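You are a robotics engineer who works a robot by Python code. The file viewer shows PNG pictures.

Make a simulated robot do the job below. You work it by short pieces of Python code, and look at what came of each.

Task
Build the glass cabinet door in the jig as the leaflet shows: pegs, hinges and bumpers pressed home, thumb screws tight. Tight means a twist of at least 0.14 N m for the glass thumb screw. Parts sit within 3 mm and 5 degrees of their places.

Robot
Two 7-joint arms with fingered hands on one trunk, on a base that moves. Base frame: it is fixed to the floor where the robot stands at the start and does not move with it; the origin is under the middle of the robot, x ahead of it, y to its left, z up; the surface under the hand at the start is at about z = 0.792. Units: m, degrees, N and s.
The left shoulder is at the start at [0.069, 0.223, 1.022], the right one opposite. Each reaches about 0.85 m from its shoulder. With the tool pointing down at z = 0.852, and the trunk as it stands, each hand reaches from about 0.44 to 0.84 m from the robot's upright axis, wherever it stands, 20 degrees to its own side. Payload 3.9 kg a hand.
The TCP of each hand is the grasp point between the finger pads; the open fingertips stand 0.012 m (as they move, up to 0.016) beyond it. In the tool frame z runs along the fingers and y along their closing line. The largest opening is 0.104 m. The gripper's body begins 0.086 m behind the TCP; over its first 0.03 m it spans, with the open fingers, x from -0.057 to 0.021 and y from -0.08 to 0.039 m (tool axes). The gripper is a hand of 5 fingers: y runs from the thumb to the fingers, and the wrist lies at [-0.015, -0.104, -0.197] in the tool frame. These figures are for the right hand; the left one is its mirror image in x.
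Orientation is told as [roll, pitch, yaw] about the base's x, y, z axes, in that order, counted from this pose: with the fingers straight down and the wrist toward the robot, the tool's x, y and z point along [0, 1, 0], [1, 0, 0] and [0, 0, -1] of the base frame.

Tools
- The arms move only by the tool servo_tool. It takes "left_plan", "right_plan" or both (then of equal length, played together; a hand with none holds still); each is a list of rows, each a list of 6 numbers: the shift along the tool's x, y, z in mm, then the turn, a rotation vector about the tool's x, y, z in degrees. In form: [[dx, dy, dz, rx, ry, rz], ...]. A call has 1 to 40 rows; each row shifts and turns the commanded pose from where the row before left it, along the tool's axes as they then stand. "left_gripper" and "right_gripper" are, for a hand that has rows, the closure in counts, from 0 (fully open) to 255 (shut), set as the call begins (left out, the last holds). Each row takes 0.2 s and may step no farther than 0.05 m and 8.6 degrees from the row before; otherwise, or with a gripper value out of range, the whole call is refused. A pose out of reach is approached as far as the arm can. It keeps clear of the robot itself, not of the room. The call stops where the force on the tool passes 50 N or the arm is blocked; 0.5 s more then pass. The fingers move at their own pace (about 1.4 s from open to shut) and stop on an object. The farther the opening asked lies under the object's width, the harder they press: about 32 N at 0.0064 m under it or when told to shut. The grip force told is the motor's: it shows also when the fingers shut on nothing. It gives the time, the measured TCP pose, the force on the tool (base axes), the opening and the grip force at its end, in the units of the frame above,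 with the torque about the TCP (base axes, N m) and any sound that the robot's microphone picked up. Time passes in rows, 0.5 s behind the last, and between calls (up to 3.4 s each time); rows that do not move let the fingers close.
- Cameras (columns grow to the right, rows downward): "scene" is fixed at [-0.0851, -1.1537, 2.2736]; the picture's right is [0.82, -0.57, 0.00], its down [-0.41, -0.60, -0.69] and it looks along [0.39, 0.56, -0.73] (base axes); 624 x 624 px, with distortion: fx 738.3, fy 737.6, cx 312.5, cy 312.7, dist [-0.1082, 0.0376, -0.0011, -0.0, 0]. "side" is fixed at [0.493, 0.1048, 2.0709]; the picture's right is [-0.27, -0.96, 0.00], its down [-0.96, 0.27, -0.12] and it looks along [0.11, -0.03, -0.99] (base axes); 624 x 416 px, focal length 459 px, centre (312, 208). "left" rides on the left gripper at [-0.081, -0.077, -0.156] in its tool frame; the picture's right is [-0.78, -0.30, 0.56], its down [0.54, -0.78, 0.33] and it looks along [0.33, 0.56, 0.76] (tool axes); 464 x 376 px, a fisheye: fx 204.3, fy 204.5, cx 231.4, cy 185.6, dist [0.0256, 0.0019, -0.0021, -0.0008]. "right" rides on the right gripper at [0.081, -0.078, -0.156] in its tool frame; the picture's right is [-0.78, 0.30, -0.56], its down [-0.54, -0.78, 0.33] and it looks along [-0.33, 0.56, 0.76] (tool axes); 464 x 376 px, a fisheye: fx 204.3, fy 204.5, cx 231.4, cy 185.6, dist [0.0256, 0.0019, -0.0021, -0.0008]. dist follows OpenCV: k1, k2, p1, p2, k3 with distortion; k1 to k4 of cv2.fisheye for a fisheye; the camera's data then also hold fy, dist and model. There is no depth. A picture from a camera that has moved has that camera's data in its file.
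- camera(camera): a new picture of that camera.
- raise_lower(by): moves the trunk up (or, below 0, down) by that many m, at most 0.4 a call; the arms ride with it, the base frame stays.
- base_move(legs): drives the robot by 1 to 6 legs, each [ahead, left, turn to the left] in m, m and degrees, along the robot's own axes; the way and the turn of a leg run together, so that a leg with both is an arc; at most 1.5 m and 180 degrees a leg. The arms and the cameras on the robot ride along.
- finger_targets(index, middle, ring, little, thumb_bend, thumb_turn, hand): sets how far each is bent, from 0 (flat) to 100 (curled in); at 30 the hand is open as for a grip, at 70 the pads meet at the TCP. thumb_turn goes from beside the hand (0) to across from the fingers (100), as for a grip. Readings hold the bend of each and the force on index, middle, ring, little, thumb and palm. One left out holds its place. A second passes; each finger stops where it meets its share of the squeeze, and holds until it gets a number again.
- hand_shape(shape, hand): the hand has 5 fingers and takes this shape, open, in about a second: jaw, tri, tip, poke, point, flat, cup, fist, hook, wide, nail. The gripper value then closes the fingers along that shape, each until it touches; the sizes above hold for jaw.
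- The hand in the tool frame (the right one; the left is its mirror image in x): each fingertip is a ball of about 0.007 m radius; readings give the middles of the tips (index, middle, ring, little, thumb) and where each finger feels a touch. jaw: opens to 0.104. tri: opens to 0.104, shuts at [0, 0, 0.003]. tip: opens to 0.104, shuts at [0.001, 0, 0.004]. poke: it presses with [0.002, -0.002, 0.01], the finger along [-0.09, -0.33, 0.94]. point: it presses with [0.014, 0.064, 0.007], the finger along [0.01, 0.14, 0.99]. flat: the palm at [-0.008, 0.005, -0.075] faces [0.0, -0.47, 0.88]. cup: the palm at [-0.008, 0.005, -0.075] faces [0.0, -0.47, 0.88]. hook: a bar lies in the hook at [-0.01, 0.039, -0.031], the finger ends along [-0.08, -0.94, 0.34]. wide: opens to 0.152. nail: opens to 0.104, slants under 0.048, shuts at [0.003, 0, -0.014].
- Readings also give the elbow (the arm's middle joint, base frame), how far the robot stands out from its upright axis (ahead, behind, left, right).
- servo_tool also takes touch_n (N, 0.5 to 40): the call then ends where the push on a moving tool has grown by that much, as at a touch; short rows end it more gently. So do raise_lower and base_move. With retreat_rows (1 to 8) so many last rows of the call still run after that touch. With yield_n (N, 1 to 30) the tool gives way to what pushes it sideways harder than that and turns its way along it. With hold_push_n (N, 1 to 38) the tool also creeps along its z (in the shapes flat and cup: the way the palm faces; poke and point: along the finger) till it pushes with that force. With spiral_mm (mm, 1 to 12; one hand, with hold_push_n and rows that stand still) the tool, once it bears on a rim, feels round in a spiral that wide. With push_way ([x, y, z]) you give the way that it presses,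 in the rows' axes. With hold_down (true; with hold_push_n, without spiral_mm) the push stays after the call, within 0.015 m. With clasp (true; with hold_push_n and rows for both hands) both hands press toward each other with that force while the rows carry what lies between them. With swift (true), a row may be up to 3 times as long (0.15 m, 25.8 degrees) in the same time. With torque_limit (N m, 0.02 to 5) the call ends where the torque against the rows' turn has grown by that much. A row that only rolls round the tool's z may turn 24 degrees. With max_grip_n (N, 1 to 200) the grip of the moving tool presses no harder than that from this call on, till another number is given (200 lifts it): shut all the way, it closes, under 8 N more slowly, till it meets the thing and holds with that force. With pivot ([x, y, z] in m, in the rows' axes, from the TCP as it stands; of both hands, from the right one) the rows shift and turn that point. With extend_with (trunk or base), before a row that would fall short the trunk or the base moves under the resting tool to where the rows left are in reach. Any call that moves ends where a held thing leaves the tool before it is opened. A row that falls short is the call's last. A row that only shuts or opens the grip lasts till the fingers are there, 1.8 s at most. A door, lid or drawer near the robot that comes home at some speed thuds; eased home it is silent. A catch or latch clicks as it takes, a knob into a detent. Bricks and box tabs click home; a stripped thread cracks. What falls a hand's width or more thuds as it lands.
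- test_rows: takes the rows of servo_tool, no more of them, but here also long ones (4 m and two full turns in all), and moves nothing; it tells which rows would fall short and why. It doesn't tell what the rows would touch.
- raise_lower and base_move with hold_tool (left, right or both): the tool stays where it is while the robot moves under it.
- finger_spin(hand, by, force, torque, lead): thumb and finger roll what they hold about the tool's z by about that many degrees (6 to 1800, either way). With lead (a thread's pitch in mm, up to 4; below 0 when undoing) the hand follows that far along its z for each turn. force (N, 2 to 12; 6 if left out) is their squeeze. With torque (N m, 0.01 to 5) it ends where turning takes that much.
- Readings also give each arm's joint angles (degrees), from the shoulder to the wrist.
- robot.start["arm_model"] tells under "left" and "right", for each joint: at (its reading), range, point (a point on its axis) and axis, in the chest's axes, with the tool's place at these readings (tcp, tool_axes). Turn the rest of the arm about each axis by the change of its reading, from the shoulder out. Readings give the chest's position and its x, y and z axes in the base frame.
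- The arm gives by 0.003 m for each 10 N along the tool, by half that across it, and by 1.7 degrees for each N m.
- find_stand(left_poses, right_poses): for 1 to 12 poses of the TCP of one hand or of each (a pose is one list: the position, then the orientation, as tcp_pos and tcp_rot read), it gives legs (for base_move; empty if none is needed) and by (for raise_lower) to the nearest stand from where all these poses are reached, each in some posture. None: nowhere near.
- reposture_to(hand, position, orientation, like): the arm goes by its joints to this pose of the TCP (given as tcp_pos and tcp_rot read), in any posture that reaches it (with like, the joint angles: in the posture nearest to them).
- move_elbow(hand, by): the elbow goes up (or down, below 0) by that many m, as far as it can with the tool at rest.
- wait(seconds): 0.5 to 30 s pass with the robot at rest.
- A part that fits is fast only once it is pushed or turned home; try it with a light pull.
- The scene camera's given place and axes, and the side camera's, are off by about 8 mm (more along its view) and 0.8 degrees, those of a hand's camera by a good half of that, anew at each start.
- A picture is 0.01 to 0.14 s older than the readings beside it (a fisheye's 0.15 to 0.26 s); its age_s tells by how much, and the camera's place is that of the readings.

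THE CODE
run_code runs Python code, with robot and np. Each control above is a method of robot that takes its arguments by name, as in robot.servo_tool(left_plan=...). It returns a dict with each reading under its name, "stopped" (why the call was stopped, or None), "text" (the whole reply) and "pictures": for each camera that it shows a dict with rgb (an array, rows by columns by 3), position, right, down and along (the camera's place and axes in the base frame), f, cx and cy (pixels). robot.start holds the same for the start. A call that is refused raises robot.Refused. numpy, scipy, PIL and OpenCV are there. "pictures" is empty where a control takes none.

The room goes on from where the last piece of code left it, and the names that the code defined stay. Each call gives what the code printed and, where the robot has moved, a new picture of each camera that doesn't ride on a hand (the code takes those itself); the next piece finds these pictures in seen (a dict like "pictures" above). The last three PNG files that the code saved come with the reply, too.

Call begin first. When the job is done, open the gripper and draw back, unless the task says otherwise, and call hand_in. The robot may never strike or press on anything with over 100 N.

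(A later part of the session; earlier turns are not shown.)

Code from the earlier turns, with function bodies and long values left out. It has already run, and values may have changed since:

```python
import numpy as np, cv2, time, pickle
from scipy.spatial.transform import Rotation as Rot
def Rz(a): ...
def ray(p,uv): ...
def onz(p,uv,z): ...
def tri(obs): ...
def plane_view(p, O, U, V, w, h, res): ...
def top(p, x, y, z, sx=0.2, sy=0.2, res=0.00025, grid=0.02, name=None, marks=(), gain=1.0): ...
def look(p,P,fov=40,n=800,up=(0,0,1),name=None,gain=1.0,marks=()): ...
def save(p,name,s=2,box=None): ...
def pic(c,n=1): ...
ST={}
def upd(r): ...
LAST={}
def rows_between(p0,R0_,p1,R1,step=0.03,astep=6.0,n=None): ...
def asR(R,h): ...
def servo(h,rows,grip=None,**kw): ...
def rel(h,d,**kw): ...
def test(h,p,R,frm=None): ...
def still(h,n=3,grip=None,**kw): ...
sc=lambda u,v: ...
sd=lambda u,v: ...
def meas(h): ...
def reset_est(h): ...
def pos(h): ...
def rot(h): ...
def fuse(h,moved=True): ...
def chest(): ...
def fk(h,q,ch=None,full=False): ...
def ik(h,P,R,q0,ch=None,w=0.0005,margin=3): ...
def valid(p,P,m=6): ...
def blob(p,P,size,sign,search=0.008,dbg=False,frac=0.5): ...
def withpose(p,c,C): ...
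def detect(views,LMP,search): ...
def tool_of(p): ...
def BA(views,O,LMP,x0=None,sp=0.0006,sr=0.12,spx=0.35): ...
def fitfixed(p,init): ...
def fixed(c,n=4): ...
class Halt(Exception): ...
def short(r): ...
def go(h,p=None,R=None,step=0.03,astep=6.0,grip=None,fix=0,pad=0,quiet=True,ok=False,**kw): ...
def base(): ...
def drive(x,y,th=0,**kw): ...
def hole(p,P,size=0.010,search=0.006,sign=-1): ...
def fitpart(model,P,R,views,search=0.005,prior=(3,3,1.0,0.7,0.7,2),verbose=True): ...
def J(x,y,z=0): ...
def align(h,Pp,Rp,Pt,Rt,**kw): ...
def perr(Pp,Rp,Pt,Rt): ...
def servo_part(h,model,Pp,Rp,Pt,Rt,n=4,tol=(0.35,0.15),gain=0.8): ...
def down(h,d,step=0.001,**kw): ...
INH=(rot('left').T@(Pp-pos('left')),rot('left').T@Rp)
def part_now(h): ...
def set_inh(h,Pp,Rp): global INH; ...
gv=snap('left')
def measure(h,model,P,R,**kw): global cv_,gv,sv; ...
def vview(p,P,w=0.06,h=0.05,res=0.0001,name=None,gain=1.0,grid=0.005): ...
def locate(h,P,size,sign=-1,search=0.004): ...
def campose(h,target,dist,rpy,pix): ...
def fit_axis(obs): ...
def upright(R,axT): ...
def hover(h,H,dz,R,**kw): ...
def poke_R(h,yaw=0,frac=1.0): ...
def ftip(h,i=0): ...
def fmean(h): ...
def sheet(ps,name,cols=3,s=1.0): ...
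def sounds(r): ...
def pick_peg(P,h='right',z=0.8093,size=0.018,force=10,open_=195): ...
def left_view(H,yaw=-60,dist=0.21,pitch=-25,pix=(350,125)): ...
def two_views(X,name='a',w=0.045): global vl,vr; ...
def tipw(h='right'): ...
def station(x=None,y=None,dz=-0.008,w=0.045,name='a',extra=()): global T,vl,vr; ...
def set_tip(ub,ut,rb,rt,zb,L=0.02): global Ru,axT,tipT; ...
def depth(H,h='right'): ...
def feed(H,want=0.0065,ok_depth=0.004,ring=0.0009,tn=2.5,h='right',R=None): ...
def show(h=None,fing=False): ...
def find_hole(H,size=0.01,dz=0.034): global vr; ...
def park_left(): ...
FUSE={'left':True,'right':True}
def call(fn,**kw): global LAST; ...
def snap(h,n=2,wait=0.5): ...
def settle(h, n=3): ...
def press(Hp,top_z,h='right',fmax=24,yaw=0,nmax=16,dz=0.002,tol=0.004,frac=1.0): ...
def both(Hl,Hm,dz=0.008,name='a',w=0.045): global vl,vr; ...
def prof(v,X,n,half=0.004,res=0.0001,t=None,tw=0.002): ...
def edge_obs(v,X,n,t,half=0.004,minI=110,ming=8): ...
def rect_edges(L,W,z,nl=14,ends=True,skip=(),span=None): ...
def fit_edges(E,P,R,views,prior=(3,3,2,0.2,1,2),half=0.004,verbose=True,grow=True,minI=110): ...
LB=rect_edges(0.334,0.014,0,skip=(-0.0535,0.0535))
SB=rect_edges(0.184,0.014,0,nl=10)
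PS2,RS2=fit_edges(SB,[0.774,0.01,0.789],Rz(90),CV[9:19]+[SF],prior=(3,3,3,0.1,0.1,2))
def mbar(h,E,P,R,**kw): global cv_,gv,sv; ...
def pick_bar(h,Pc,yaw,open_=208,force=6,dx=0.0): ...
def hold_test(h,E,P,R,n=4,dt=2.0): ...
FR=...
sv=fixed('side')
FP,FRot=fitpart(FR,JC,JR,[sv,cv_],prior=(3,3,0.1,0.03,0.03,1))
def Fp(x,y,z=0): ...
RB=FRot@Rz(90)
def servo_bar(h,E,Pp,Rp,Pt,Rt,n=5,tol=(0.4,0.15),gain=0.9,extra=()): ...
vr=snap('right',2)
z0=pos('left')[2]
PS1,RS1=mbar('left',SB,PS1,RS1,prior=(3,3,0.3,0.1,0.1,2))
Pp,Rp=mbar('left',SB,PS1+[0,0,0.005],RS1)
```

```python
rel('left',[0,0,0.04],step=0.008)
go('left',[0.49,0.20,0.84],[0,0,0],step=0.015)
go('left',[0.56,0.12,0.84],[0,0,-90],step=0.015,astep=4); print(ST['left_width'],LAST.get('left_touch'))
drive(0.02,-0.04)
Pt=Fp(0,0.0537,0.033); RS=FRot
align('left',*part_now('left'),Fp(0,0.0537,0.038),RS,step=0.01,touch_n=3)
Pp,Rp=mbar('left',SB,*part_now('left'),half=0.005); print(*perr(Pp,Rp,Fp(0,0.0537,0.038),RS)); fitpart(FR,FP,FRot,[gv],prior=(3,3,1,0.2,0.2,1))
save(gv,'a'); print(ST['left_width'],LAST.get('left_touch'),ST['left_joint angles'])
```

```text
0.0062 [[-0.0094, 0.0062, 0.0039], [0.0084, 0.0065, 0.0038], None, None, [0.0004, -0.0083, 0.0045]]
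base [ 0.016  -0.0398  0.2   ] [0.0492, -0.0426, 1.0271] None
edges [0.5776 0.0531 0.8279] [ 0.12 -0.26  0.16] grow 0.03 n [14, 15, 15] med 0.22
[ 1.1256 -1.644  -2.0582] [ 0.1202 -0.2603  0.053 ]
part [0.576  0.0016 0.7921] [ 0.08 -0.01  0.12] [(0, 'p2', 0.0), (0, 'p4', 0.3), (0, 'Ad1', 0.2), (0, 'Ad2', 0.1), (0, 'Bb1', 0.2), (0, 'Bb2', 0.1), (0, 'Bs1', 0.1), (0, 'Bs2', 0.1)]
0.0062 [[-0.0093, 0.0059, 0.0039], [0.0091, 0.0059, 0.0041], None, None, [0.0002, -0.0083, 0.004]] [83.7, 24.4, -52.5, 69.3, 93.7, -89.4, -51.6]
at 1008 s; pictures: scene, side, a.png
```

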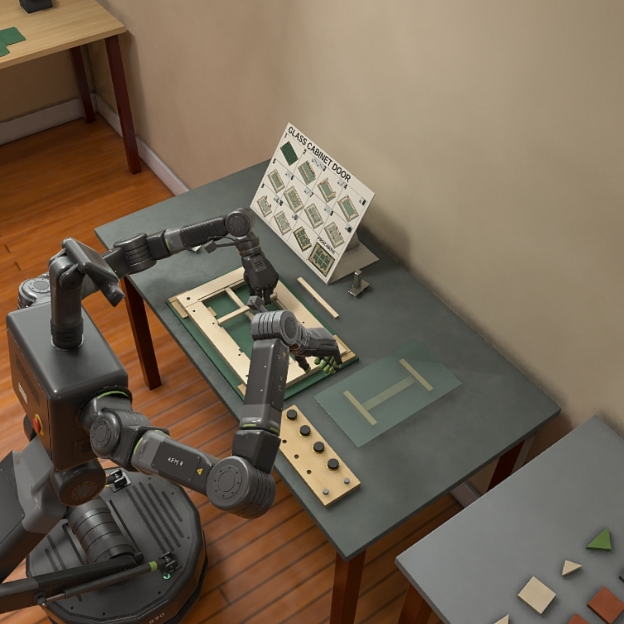

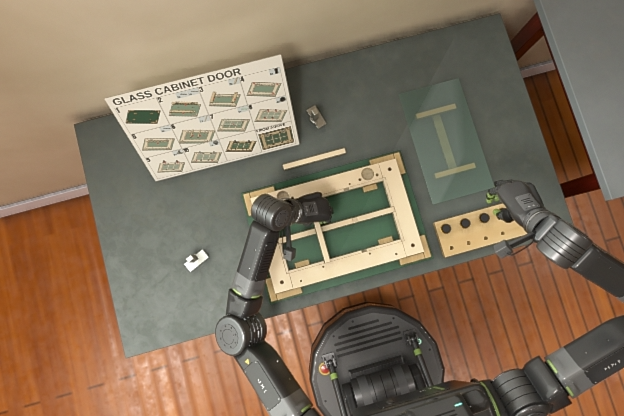

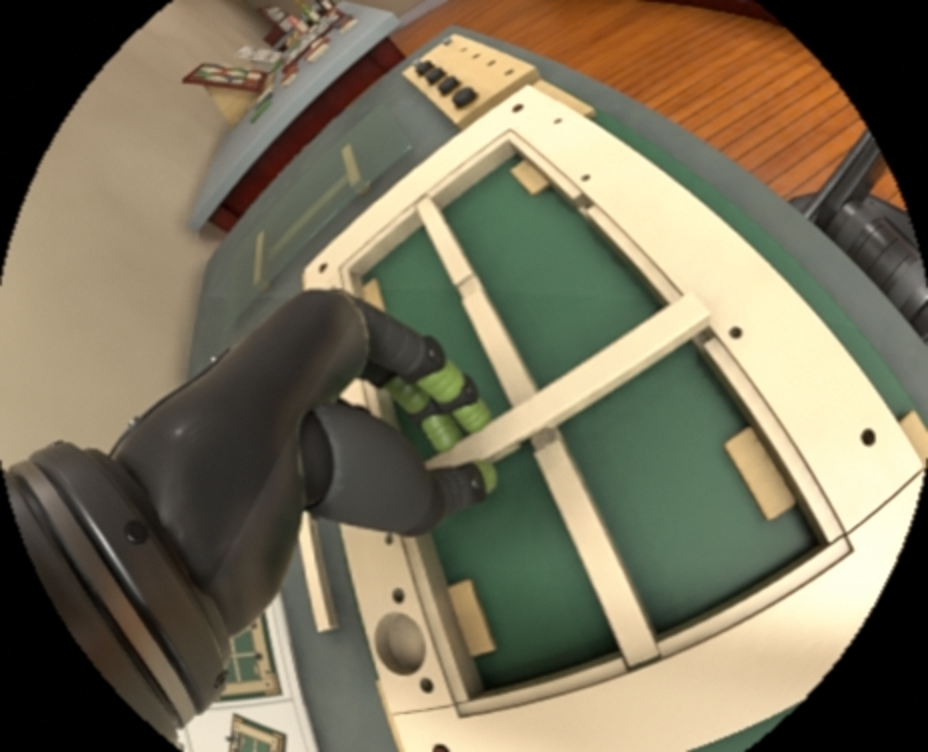

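```python
SBm=rect_edges(0.184,0.014,0,span=[-0.075,-0.062,-0.05,-0.038,-0.026,-0.015,0.05,0.062,0.075],ends=False)
def mb2(h,P,R,views=None):
    # lateral and turn from the side edges, lengthwise from the place in the hand
    P_,R_=mbar(h,SBm,P,R,verbose=False)
    ax=R_[:,0]; P_=P_+ax*((pos(h)+rot(h)@INH[0]-P_)@ax); return P_,R_
Pp,Rp=mb2('left',Pp,Rp); print(*perr(Pp,Rp,Fp(0,0.0537,0.038),RS))
align('left',Pp,Rp,Fp(0,0.0537,0.033),RS,step=0.003,touch_n=2.5)
P,c,D=campose('right',Fp(-0.092,0.0537,0.025),0.17,[0,-25,-19],(115,130)); print(P,c,D); P[2]=max(P[2],0.85)
go('right',[P[0]+0.02,P[1]-0.1,0.95],[0,-25,-19],grip=220); go('right',P,[0,-25,-19],touch_n=4)
Pp,Rp=mb2('left',Fp(0,0.0537,0.033),RS); print(*perr(Pp,Rp,Fp(0,0.0537,0.033),RS))
vr=snap('right',3); print(vr['position']); sheet([look(vr,Fp(-0.092,0.0537,0.022),16,500,gain=1.2)['rgb'],look(gv,Fp(-0.092,0.0537,0.022),16,500)['rgb']],'a',2)
```

```text
[ 0.5284 -1.593  -1.7809] [ 0.1198 -0.5272  0.165 ]
[ 0.4478 -0.0621  0.8043] [0.3418 0.0548 0.9095] [ 0.8388 -0.0008 -0.5444]
[ 0.3323  1.7052 -1.7237] [-0.0165 -0.1893  0.0537]
[0.3424 0.055  0.955 ]
at 1019 s; pictures: scene, side, a.png
```

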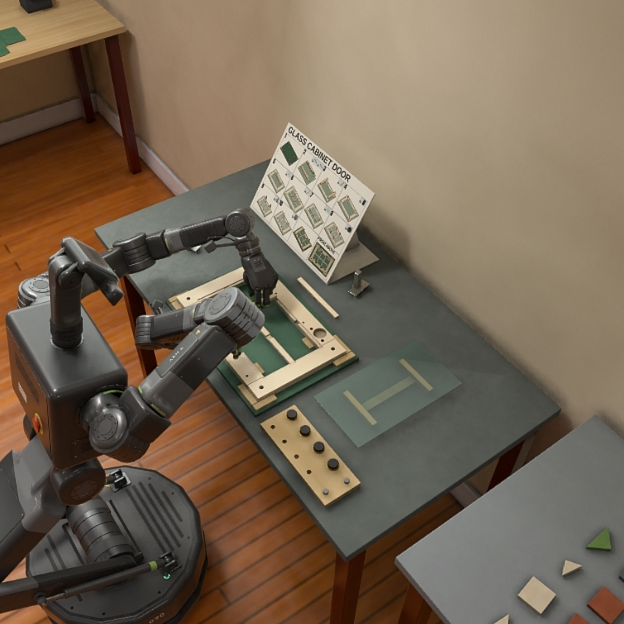

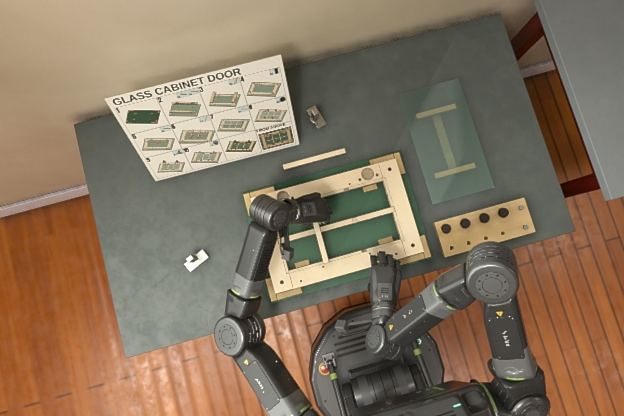

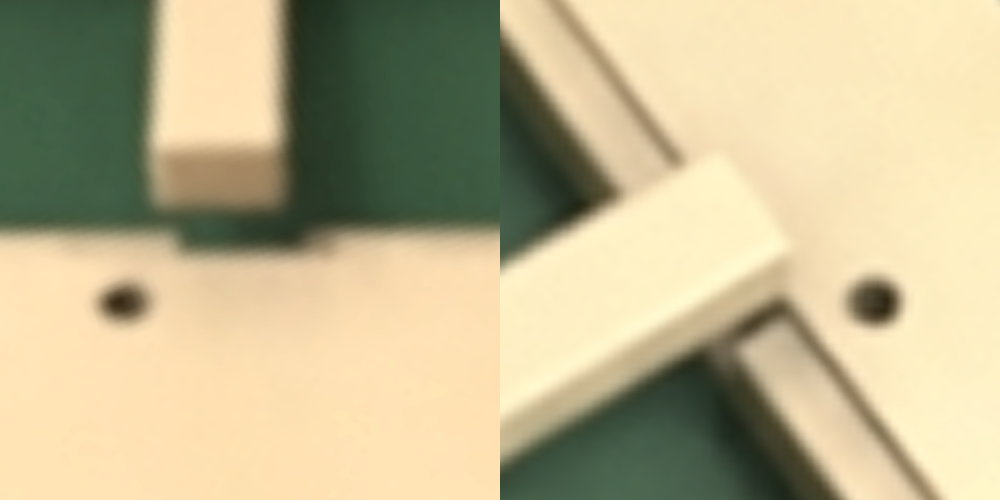

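```python
def trim(h,Pp,Rp,Pt,Rt,n=5,tol=(0.35,0.2),gain=0.65):
    for i in range(n):
        Rp=Rp@Rot.from_rotvec([-Rot.from_matrix(Rt.T@Rp).as_rotvec()[0],0,0]).as_matrix()
        e,a=perr(Pp,Rp,Pt,Rt)
        if np.abs(e[:2]).max()<tol[0] and abs(a[2])<tol[1]: break
        P1=Pp+(Pt-Pp)*gain*np.array([1,1,0.5]); R1=Rot.from_rotvec(-np.radians(a)*gain).as_matrix()@Rp
        align(h,Pp,Rp,P1,R1,step=0.0005,astep=0.2,touch_n=2.5)
        Pp,Rp=mb2(h,P1,R1); print('err',*[x.round(2) for x in perr(Pp,Rp,Pt,Rt)],ST[h+'_width'])
    return Pp,Rp
Pt=Fp(0,0.0537,0.032)
Pp,Rp=trim('left',Pp,Rp,Pt,RS)
vr=snap('right',2); i0=look(vr,Fp(-0.092,0.0537,0.018),16,450,gain=1.2)['rgb']
FUSE['left']=False; z0=pos('left')[2]
down('left',0.0175,step=0.0008,touch_n=2.2); call('wait',seconds=0.5); print('went',z0-pos('left')[2],fmean('left'))
Pp,Rp=mb2('left',Pp-[0,0,z0-pos('left')[2]],Rp); print(*perr(Pp,Rp,Fp(0,0.0537,0.016),RS))
vr=snap('right',2); sheet([i0,look(vr,Fp(-0.092,0.0537,0.018),16,450,gain=1.2)['rgb'],look(gv,Fp(-0.045,0.0537,0.016),45,450)['rgb']],'a')
```

```text
err [ 0.08 -0.61 -0.32] [-0.   -0.24 -0.3 ] 0.0068
err [-0.38 -1.05 -0.4 ] [-0.01  0.16 -0.45] 0.0068
err [ 0.22 -0.37  0.27] [-0.    0.61 -0.04] 0.0068
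err [ 0.19 -0.1   0.48] [-0.   -0.13  0.19] 0.0068
left p=[0.6049, 0.0546, 0.8138] r=[-2.1, -0.2, -91.4] F=[2.1, -1.2, 1.4] T=[-0.01, -0.01, 0.0] w=0.0069 g=6.1
   STOPPED: stopped in row 21 (left hand): the force on the tool changed by as much as was asked; the commanded pose now l
went 0.014970887163356816 [ 1.22 -1.37  1.97]
[0.1817 0.1323 1.425 ] [ 0.0001 -0.0113 -0.0718]
at 1032 s; pictures: scene, side, a.png
```

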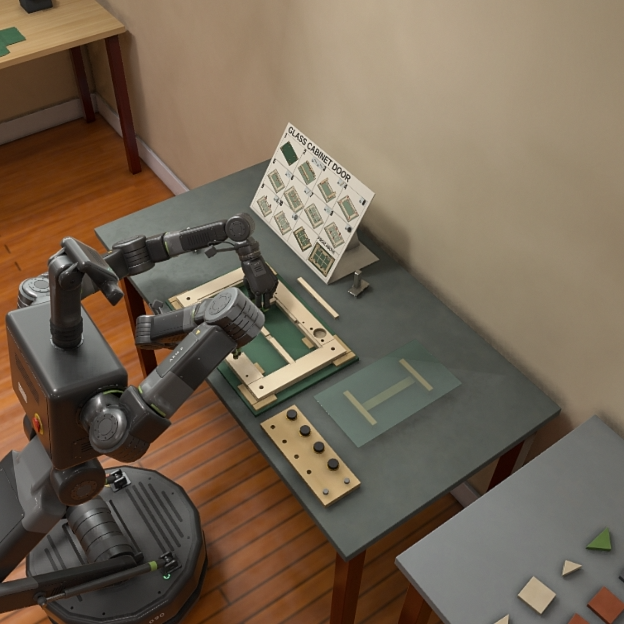

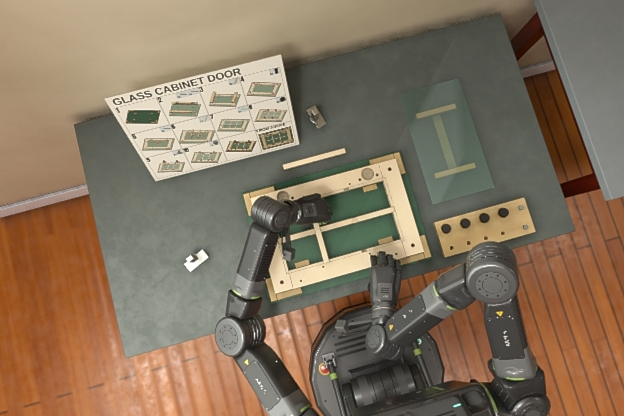

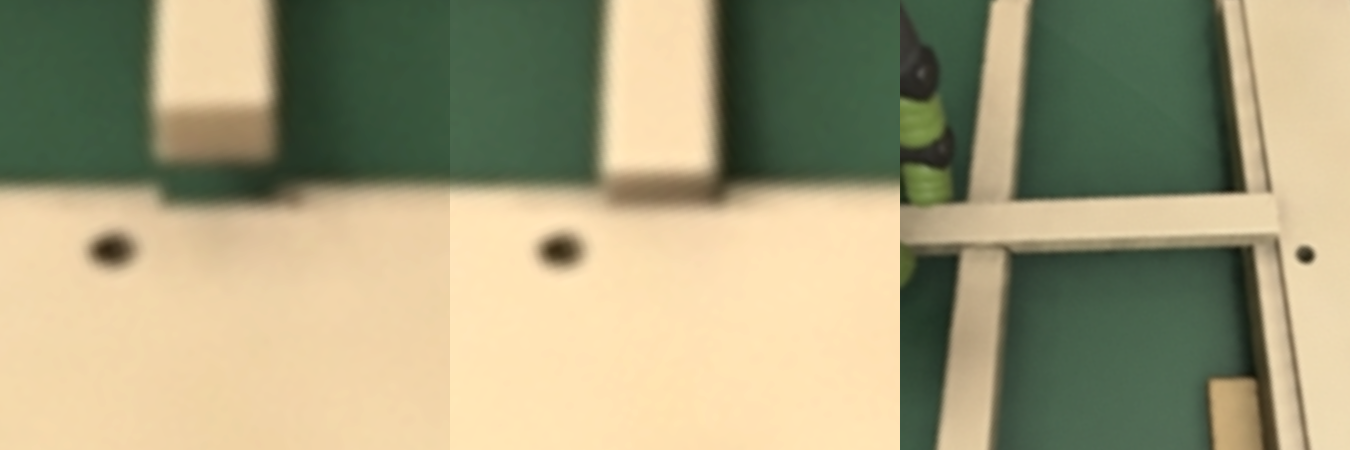

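```python
go('left',pos('left')+[0,-0.0006,0.001],Rz(0.7)@rot('left'),step=0.0003,astep=0.15); call('wait',seconds=0.5); print(fmean('left'))
gv=snap('left',2,0); i0=look(gv,Fp(-0.045,0.0537,0.016),45,450)['rgb']
z0=pos('left')[2]
down('left',0.004,step=0.0005,touch_n=2.2); call('wait',seconds=0.5); print('went',z0-pos('left')[2],fmean('left'),pos('left'))
gv=snap('left',2,0); vr=snap('right',2); sheet([i0,look(vr,Fp(-0.092,0.0537,0.018),16,450,gain=1.2)['rgb'],look(gv,Fp(-0.045,0.0537,0.016),45,450)['rgb']],'a')
```

```text
[ 0.97  0.78 -0.23]
left p=[0.6038, 0.0532, 0.8148] r=[-2.1, -0.3, -91.0] F=[1.9, 1.1, 1.3] T=[0.01, -0.01, -0.01] w=0.0066 g=5.5
   STOPPED: stopped in row 6 (left hand): the force on the tool changed by as much as was asked; the commanded pose now li
went -1.1102230246251565e-16 [2.3  0.22 1.27] [0.6044 0.0533 0.8148]
at 1036 s; pictures: scene, side, a.png
```

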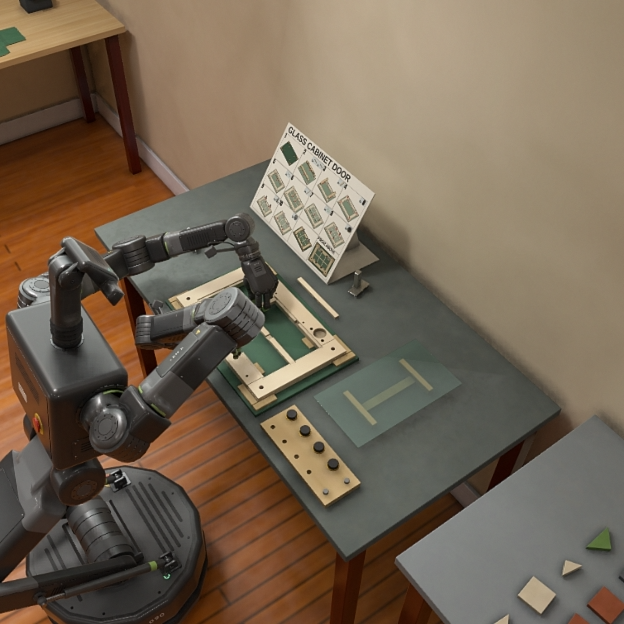

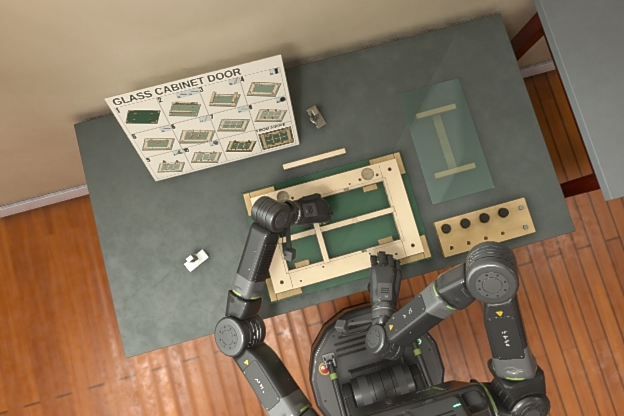

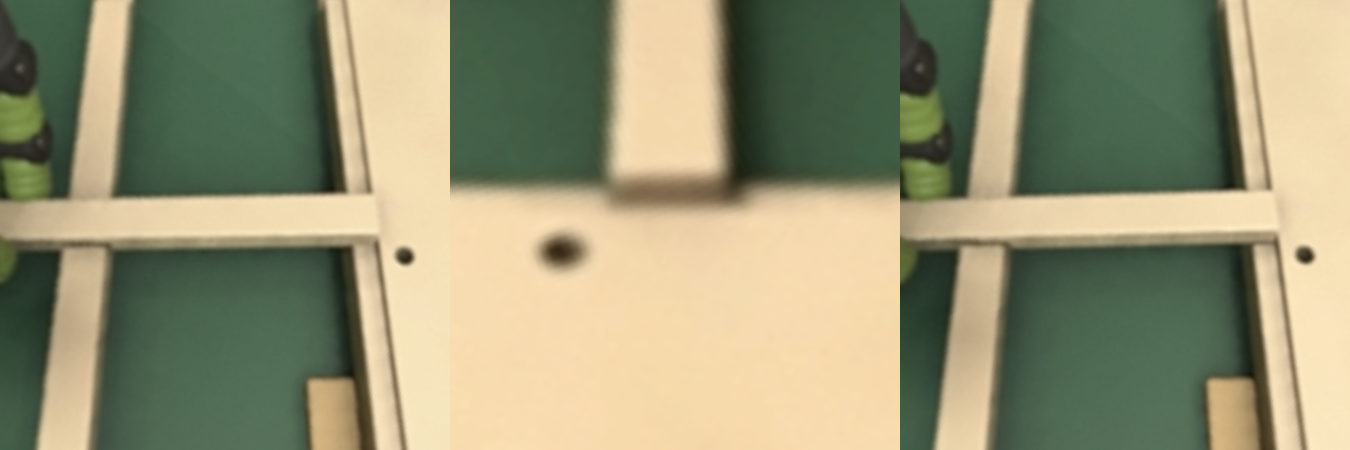

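```python
rel('left',[0.001,0,0.0005],step=0.0003); call('wait',seconds=0.5); print(fmean('left'))
gv=snap('left',2,0); i0=look(gv,Fp(-0.045,0.0537,0.016),45,450)['rgb']
z0=pos('left')[2]
down('left',0.004,step=0.0005,touch_n=2.2); call('wait',seconds=0.5); print('went',z0-pos('left')[2],fmean('left'),pos('left'))
gv=snap('left',2,0); vr=snap('right',2); sheet([i0,look(vr,Fp(-0.092,0.0537,0.018),16,450,gain=1.2)['rgb'],look(gv,Fp(-0.045,0.0537,0.016),45,450)['rgb']],'a')
look(vr,Fp(0.03,0.0537,0.016),25,600,name='b',gain=1.2);
```

```text
[-0.07  0.29 -0.15]
went 0.004000000000000448 [-0.14  0.05  0.7 ] [0.6054 0.0533 0.8113]
at 1041 s; pictures: scene, side, a.png, b.png
```

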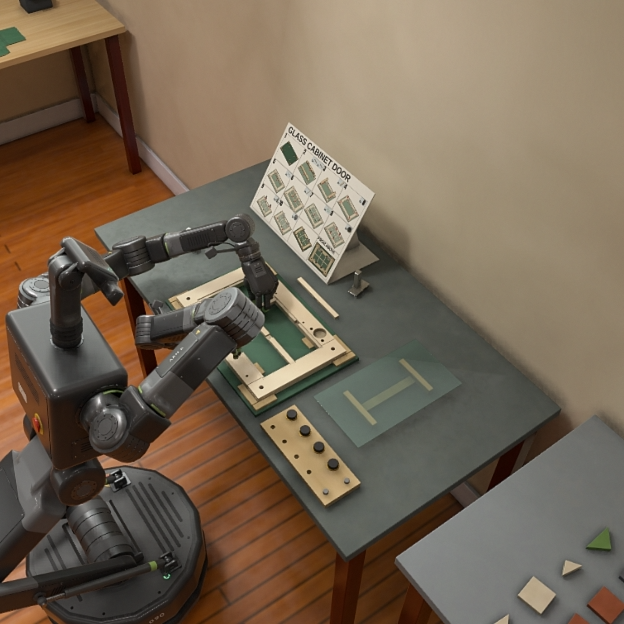

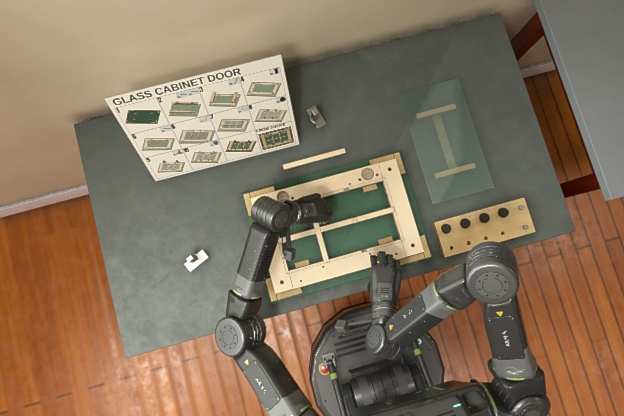

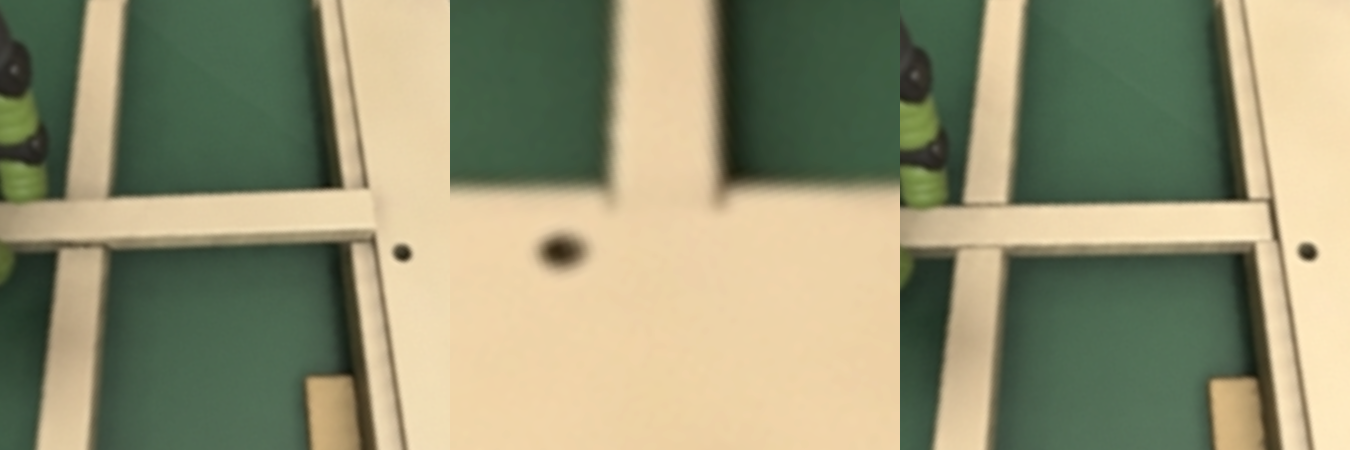

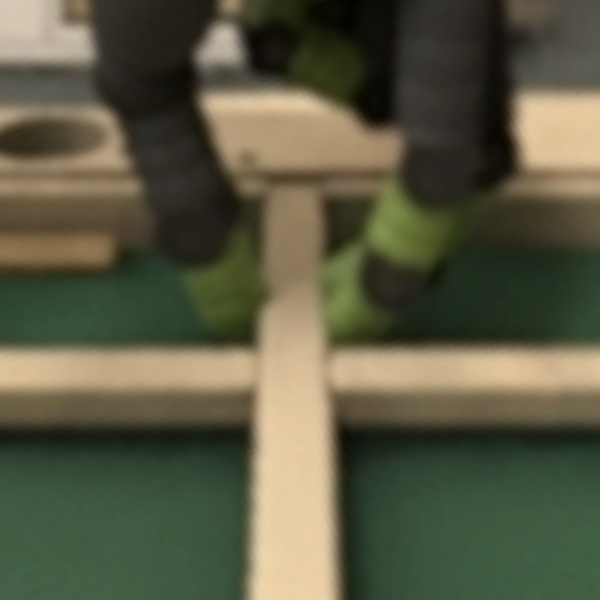

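```python
still('left',2,grip=198); FUSE['left']=True
rel('left',[0,0,0.03],step=0.006); rel('left',[0,0,0.06]); go('left',[0.52,0.30,1.02],[0,-10,0])
go('right',[0.50,-0.12,0.92],[0,0,0]); call('hand_shape',shape='tri',hand='right')
drive(0.09,0.08)
go('right',[0.76,-0.0166,0.885],[0,0,0],grip=208)
PS2,RS2=mbar('right',SB,PS2,RS2,prior=(3,3,0.3,0.1,0.1,2))
pick_bar('right',PS2,0.1,dx=-0.026)
rel('right',[0,0,0.007],step=0.002); settle('right',2)
v=hold_test('right',SB,PS2+[0,0,0.005],RS2,n=2)
Pp,Rp=mbar('right',SB,PS2+[0,0,0.005],RS2,minI=80); set_inh('right',Pp,Rp); print(INH[0]); look(gv,pos('right')+[0,0.02,0],40,500,name='a')
```

```text
base [0.092  0.0785 0.1   ] [0.1239, 0.0811, 1.0277] None
edges [0.7758 0.0091 0.789 ] [-0.02  0.09 90.08] grow 0.04 n [19, 16, 25] med 0.47
right p=[0.7769, -0.0178, 0.7928] r=[0.2, -0.2, -0.1] F=[-0.5, -0.4, 0.8] T=[-0.02, 0.01, -0.01] w=0.0193 g=0.0
   STOPPED: stopped in row 12 (right hand): the force on the tool changed by as much as was asked; the commanded pose now 
down [ 0.7765 -0.0171  0.7928] [ 0.7767 -0.0175  0.7926] [0.36 0.1  0.8 ] [None, None, None, None, [0.0039, -0.0211, 0.0127]]
shut [ 0.7766 -0.0176  0.7922] [-0.31  0.09  1.86]
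right p=[0.7766, -0.0176, 0.7922] r=[0.2, -0.2, -0.1] F=[-0.2, 0.0, 1.8] T=[-0.02, 0.04, 0.0] w=0.0094 g=5.8
   ff=[3.4, 2.8, 0.0, 0.0, 7.4, 0.0] tips=[[0.0099, 0.0123, 0.0049], [-0.0089, 0.0116, 0.0046], [-0.0251, -0.0066, -0.0631], [-0.0358, -0.0065, -0.0684], [0.0005, -0.0124, 0.0032]] touch=[[0.0094, 0.0072, 0.0034], [-0.0089, 0.0067, 0.004], None, None, [0.0011, -0.0087, 0.0045]]
1070.3 [26.45  0.07  2.3 ] 0.0095 6.0 [[0.0092, 0.007, 0.0042], [-0.0083, 0.0068, 0.0041], None, None, [0.0002, -0.007, 0.003]]
1072.3 [26.4   0.07  2.31] 0.0095 6.3 [[0.0094, 0.0077, 0.0048], [-0.0092, 0.0063, 0.0045], None, None, [0.0001, -0.0078, 0.0035]]
edges [0.7758 0.0086 0.7969] [-0.03  1.03 89.24] grow -0.04 n [16, 16, 12] med 0.24
[ 0.0269 -0.0002  0.0021]
at 1073 s; pictures: scene, side, a.png
```

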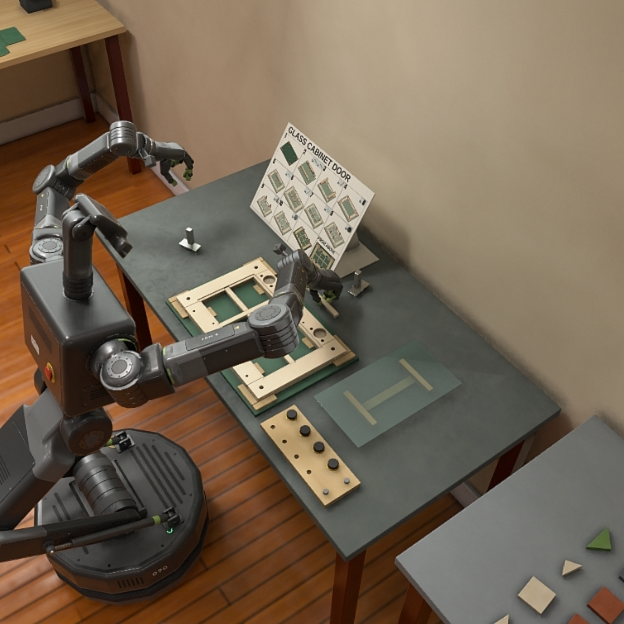

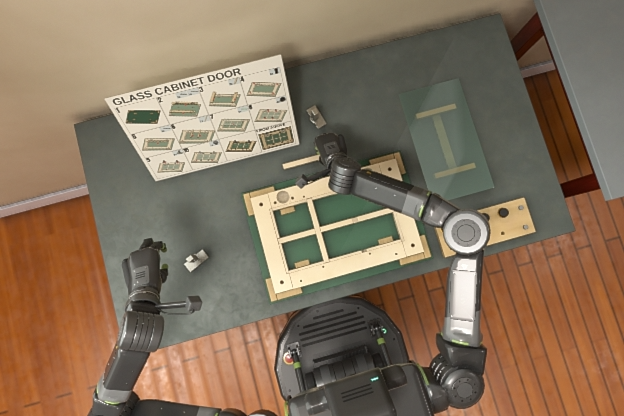

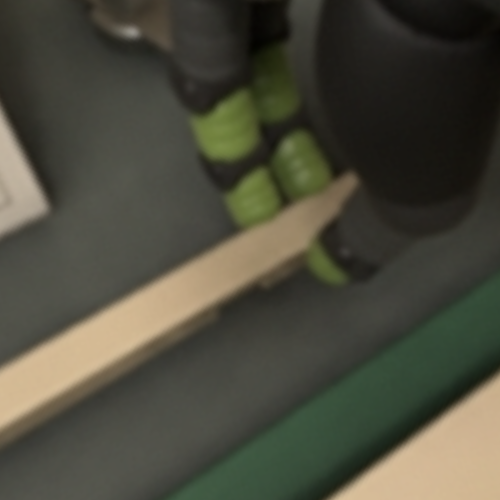

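```python
INH=(INH[0],INH[1]@Rz(180))
rel('right',[0,0,0.04],step=0.008)
go('right',[0.66,-0.05,0.84],[0,0,0],step=0.015)
go('right',[0.66,-0.04,0.84],[0,0,90],step=0.015,astep=4); print(ST['right_width'],LAST.get('right_touch'))
drive(0.016,0.04)
YB=-0.0537
align('right',*part_now('right'),Fp(0,YB,0.038),RS,step=0.01,touch_n=3)
Pp,Rp=mb2('right',*part_now('right')); print(*perr(Pp,Rp,Fp(0,YB,0.038),RS))
align('right',Pp,Rp,Fp(0,YB,0.033),RS,step=0.001,touch_n=2.5)
P,c,D=campose('left',Fp(-0.092,YB,0.025),0.17,[0,-25,19],(349,130)); P[2]=max(P[2],0.85)
go('left',[P[0]+0.02,P[1]+0.1,0.95],[0,-25,19],grip=220); go('left',P,[0,-25,19],touch_n=4)
Pp,Rp=mb2('right',Fp(0,YB,0.033),RS); print(*perr(Pp,Rp,Fp(0,YB,0.033),RS))
Pp,Rp=trim('right',Pp,Rp,Fp(0.0003,YB,0.032),RS)
vl=snap('left',3); sheet([look(vl,Fp(-0.092,YB,0.022),16,500)['rgb'],look(gv,Fp(-0.045,YB,0.022),45,500,gain=1.2)['rgb']],'a',2)
```

```text
0.0089 [[0.0085, 0.0068, 0.0037], [-0.0076, 0.0071, 0.0038], None, None, [0.0003, -0.0066, 0.0034]]
base [0.0145 0.042  0.4   ] [0.0493, 0.0416, 1.026] None
[-0.1674  1.9218 -0.6868] [-0.0263 -0.6075 -0.1114]
[ 0.3253 -1.6993  0.094 ] [-0.0412  0.6475  0.1869]
err [-0.28 -0.45  0.84] [-0.05  0.46  0.29] 0.0093
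err [-0.28  0.44 -0.71] [-0.04 -0.64  0.07] 0.009
err [ 0.1   0.34 -0.17] [-0.04 -0.1   0.24] 0.009
err [ 0.22  0.37 -0.36] [-0.04 -0.17 -0.13] 0.009
err [ 0.23 -0.07 -0.07] [-0.05 -0.05 -0.15] 0.009
at 1103 s; pictures: scene, side, a.png
```

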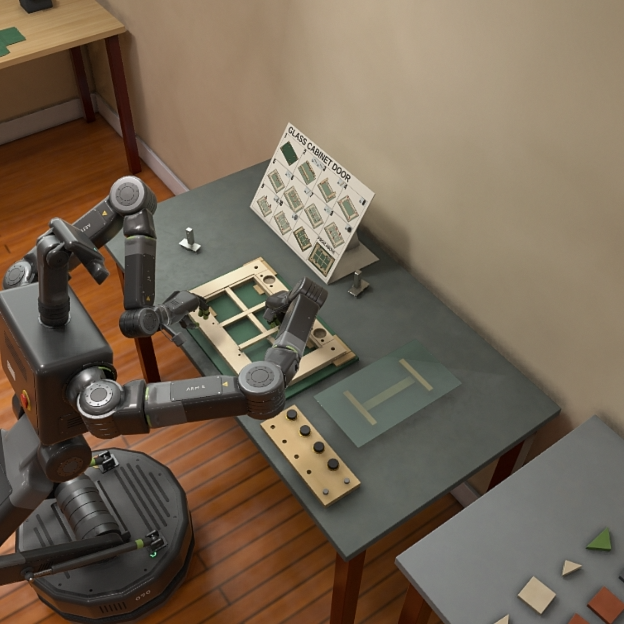

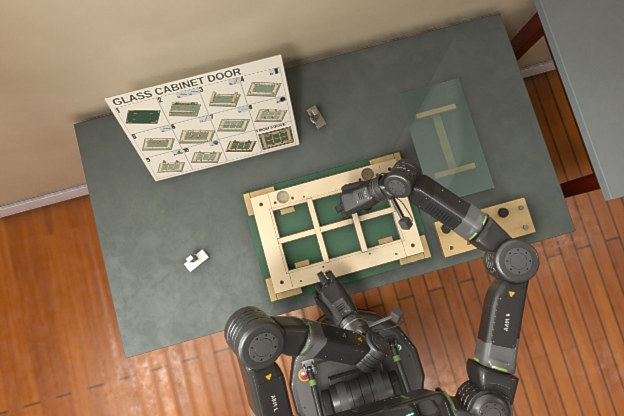

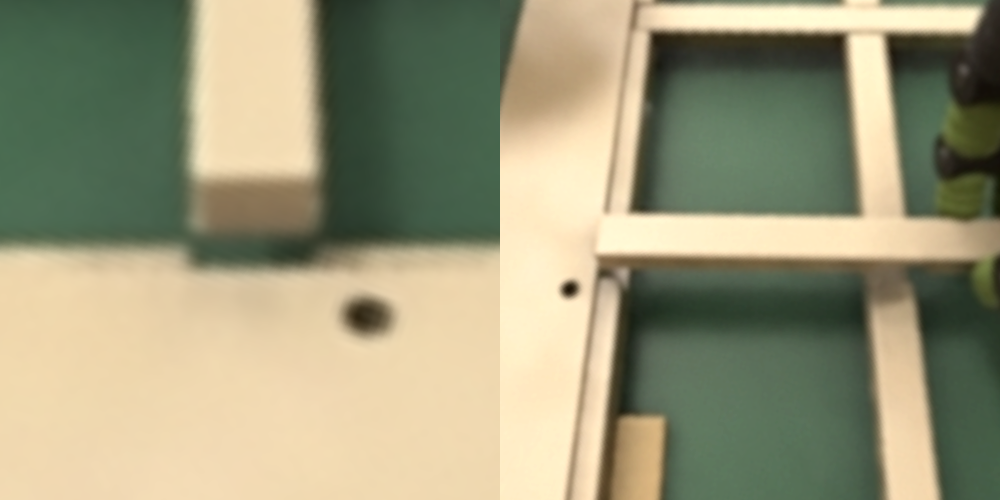

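```python
FUSE['right']=False; z0=pos('right')[2]
down('right',0.0175,step=0.0008,touch_n=2.2); call('wait',seconds=0.5); print('went',z0-pos('right')[2],fmean('right'),pos('right'))
def barpics():
    global gv,vl
    gv=snap('right',2); vl=snap('left',2,0); sheet([look(vl,Fp(-0.092,YB,0.018),16,450)['rgb'],look(vl,Fp(0.04,YB,0.016),22,450)['rgb'],look(gv,Fp(-0.045,YB,0.016),45,450,gain=1.2)['rgb']],'a')
barpics()
```

```text
right p=[0.6034, -0.0524, 0.8151] r=[1.6, -0.3, 90.3] F=[-1.8, -0.2, 1.9] T=[0.02, 0.02, 0.01] w=0.0091 g=6.0
   STOPPED: stopped in row 16 (right hand): the force on the tool changed by as much as was asked; the commanded pose now 
went 0.011729678909948915 [-1.63  0.34  0.98] [ 0.6041 -0.0536  0.8151]
at 1108 s; pictures: scene, side, a.png
```

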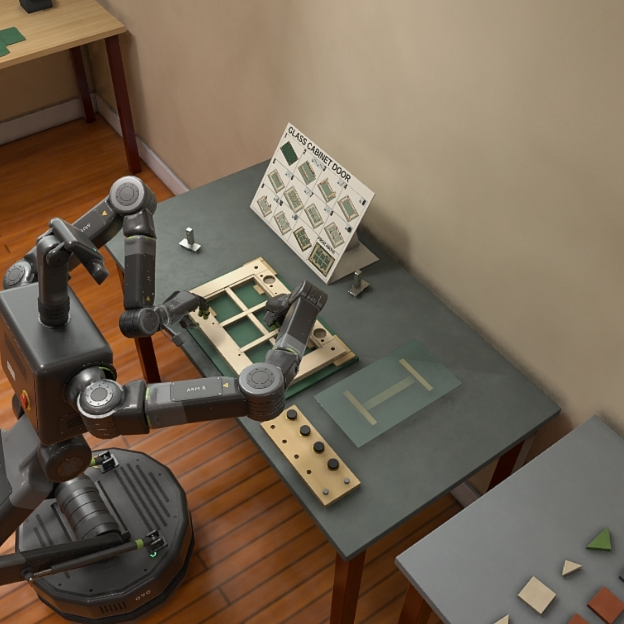

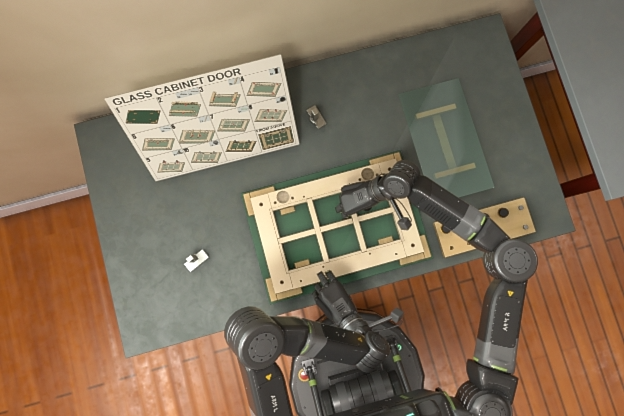

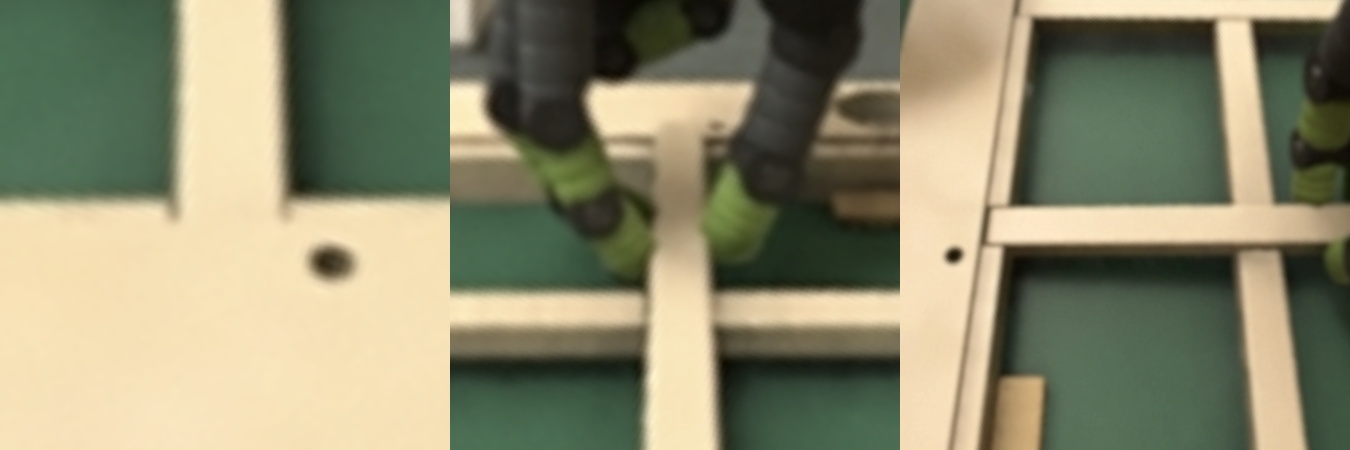

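```python
rel('right',[-0.001,0,0.0004],step=0.0003); call('wait',seconds=0.5); print(fmean('right'))
z0=pos('right')[2]
down('right',0.0055,step=0.0005,touch_n=2.2); call('wait',seconds=0.5); print('went',z0-pos('right')[2],fmean('right'),pos('right')); barpics()
```

```text
[ 0.06  0.3  -0.37]
right p=[0.603, -0.0526, 0.8154] r=[1.6, -0.2, 90.3] F=[0.7, 2.1, -1.0] T=[0.03, 0.0, -0.02] w=0.0105 g=6.3
   STOPPED: stopped in row 5 (right hand): the force on the tool changed by as much as was asked; the commanded pose now l
went 9.999999999998899e-05 [ 0.42  1.48 -0.4 ] [ 0.6031 -0.0536  0.8154]
at 1112 s; pictures: scene, side, a.png
```

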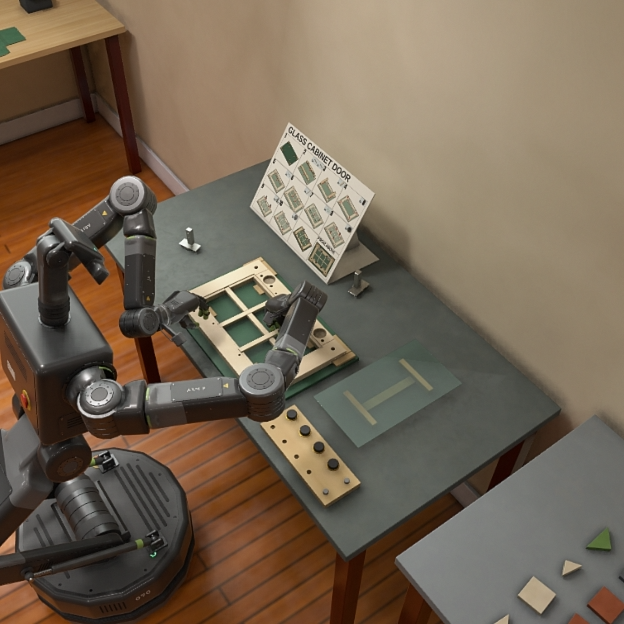

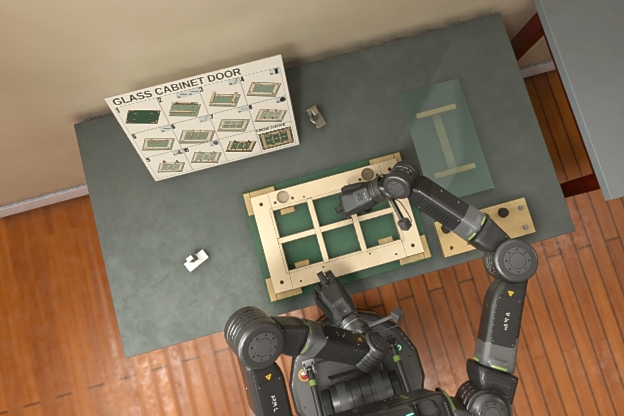

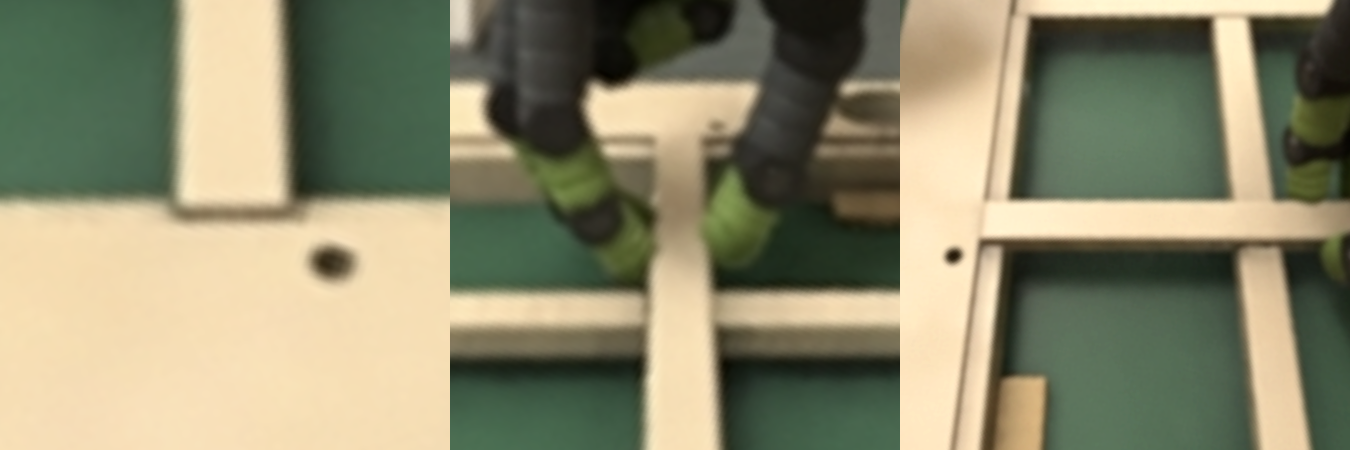

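```python
rel('right',[0,0.0006,0],step=0.0003); call('wait',seconds=0.5); print(fmean('right'))
z0=pos('right')[2]
down('right',0.005,step=0.0005,touch_n=3); call('wait',seconds=0.5); print('went',z0-pos('right')[2],fmean('right'),pos('right')); barpics()
```

```text
[ 0.19  1.28 -0.11]
went 0.0050000000000005596 [0.9 0.  0. ] [ 0.6031 -0.053   0.8104]
at 1116 s; pictures: scene, side, a.png
```

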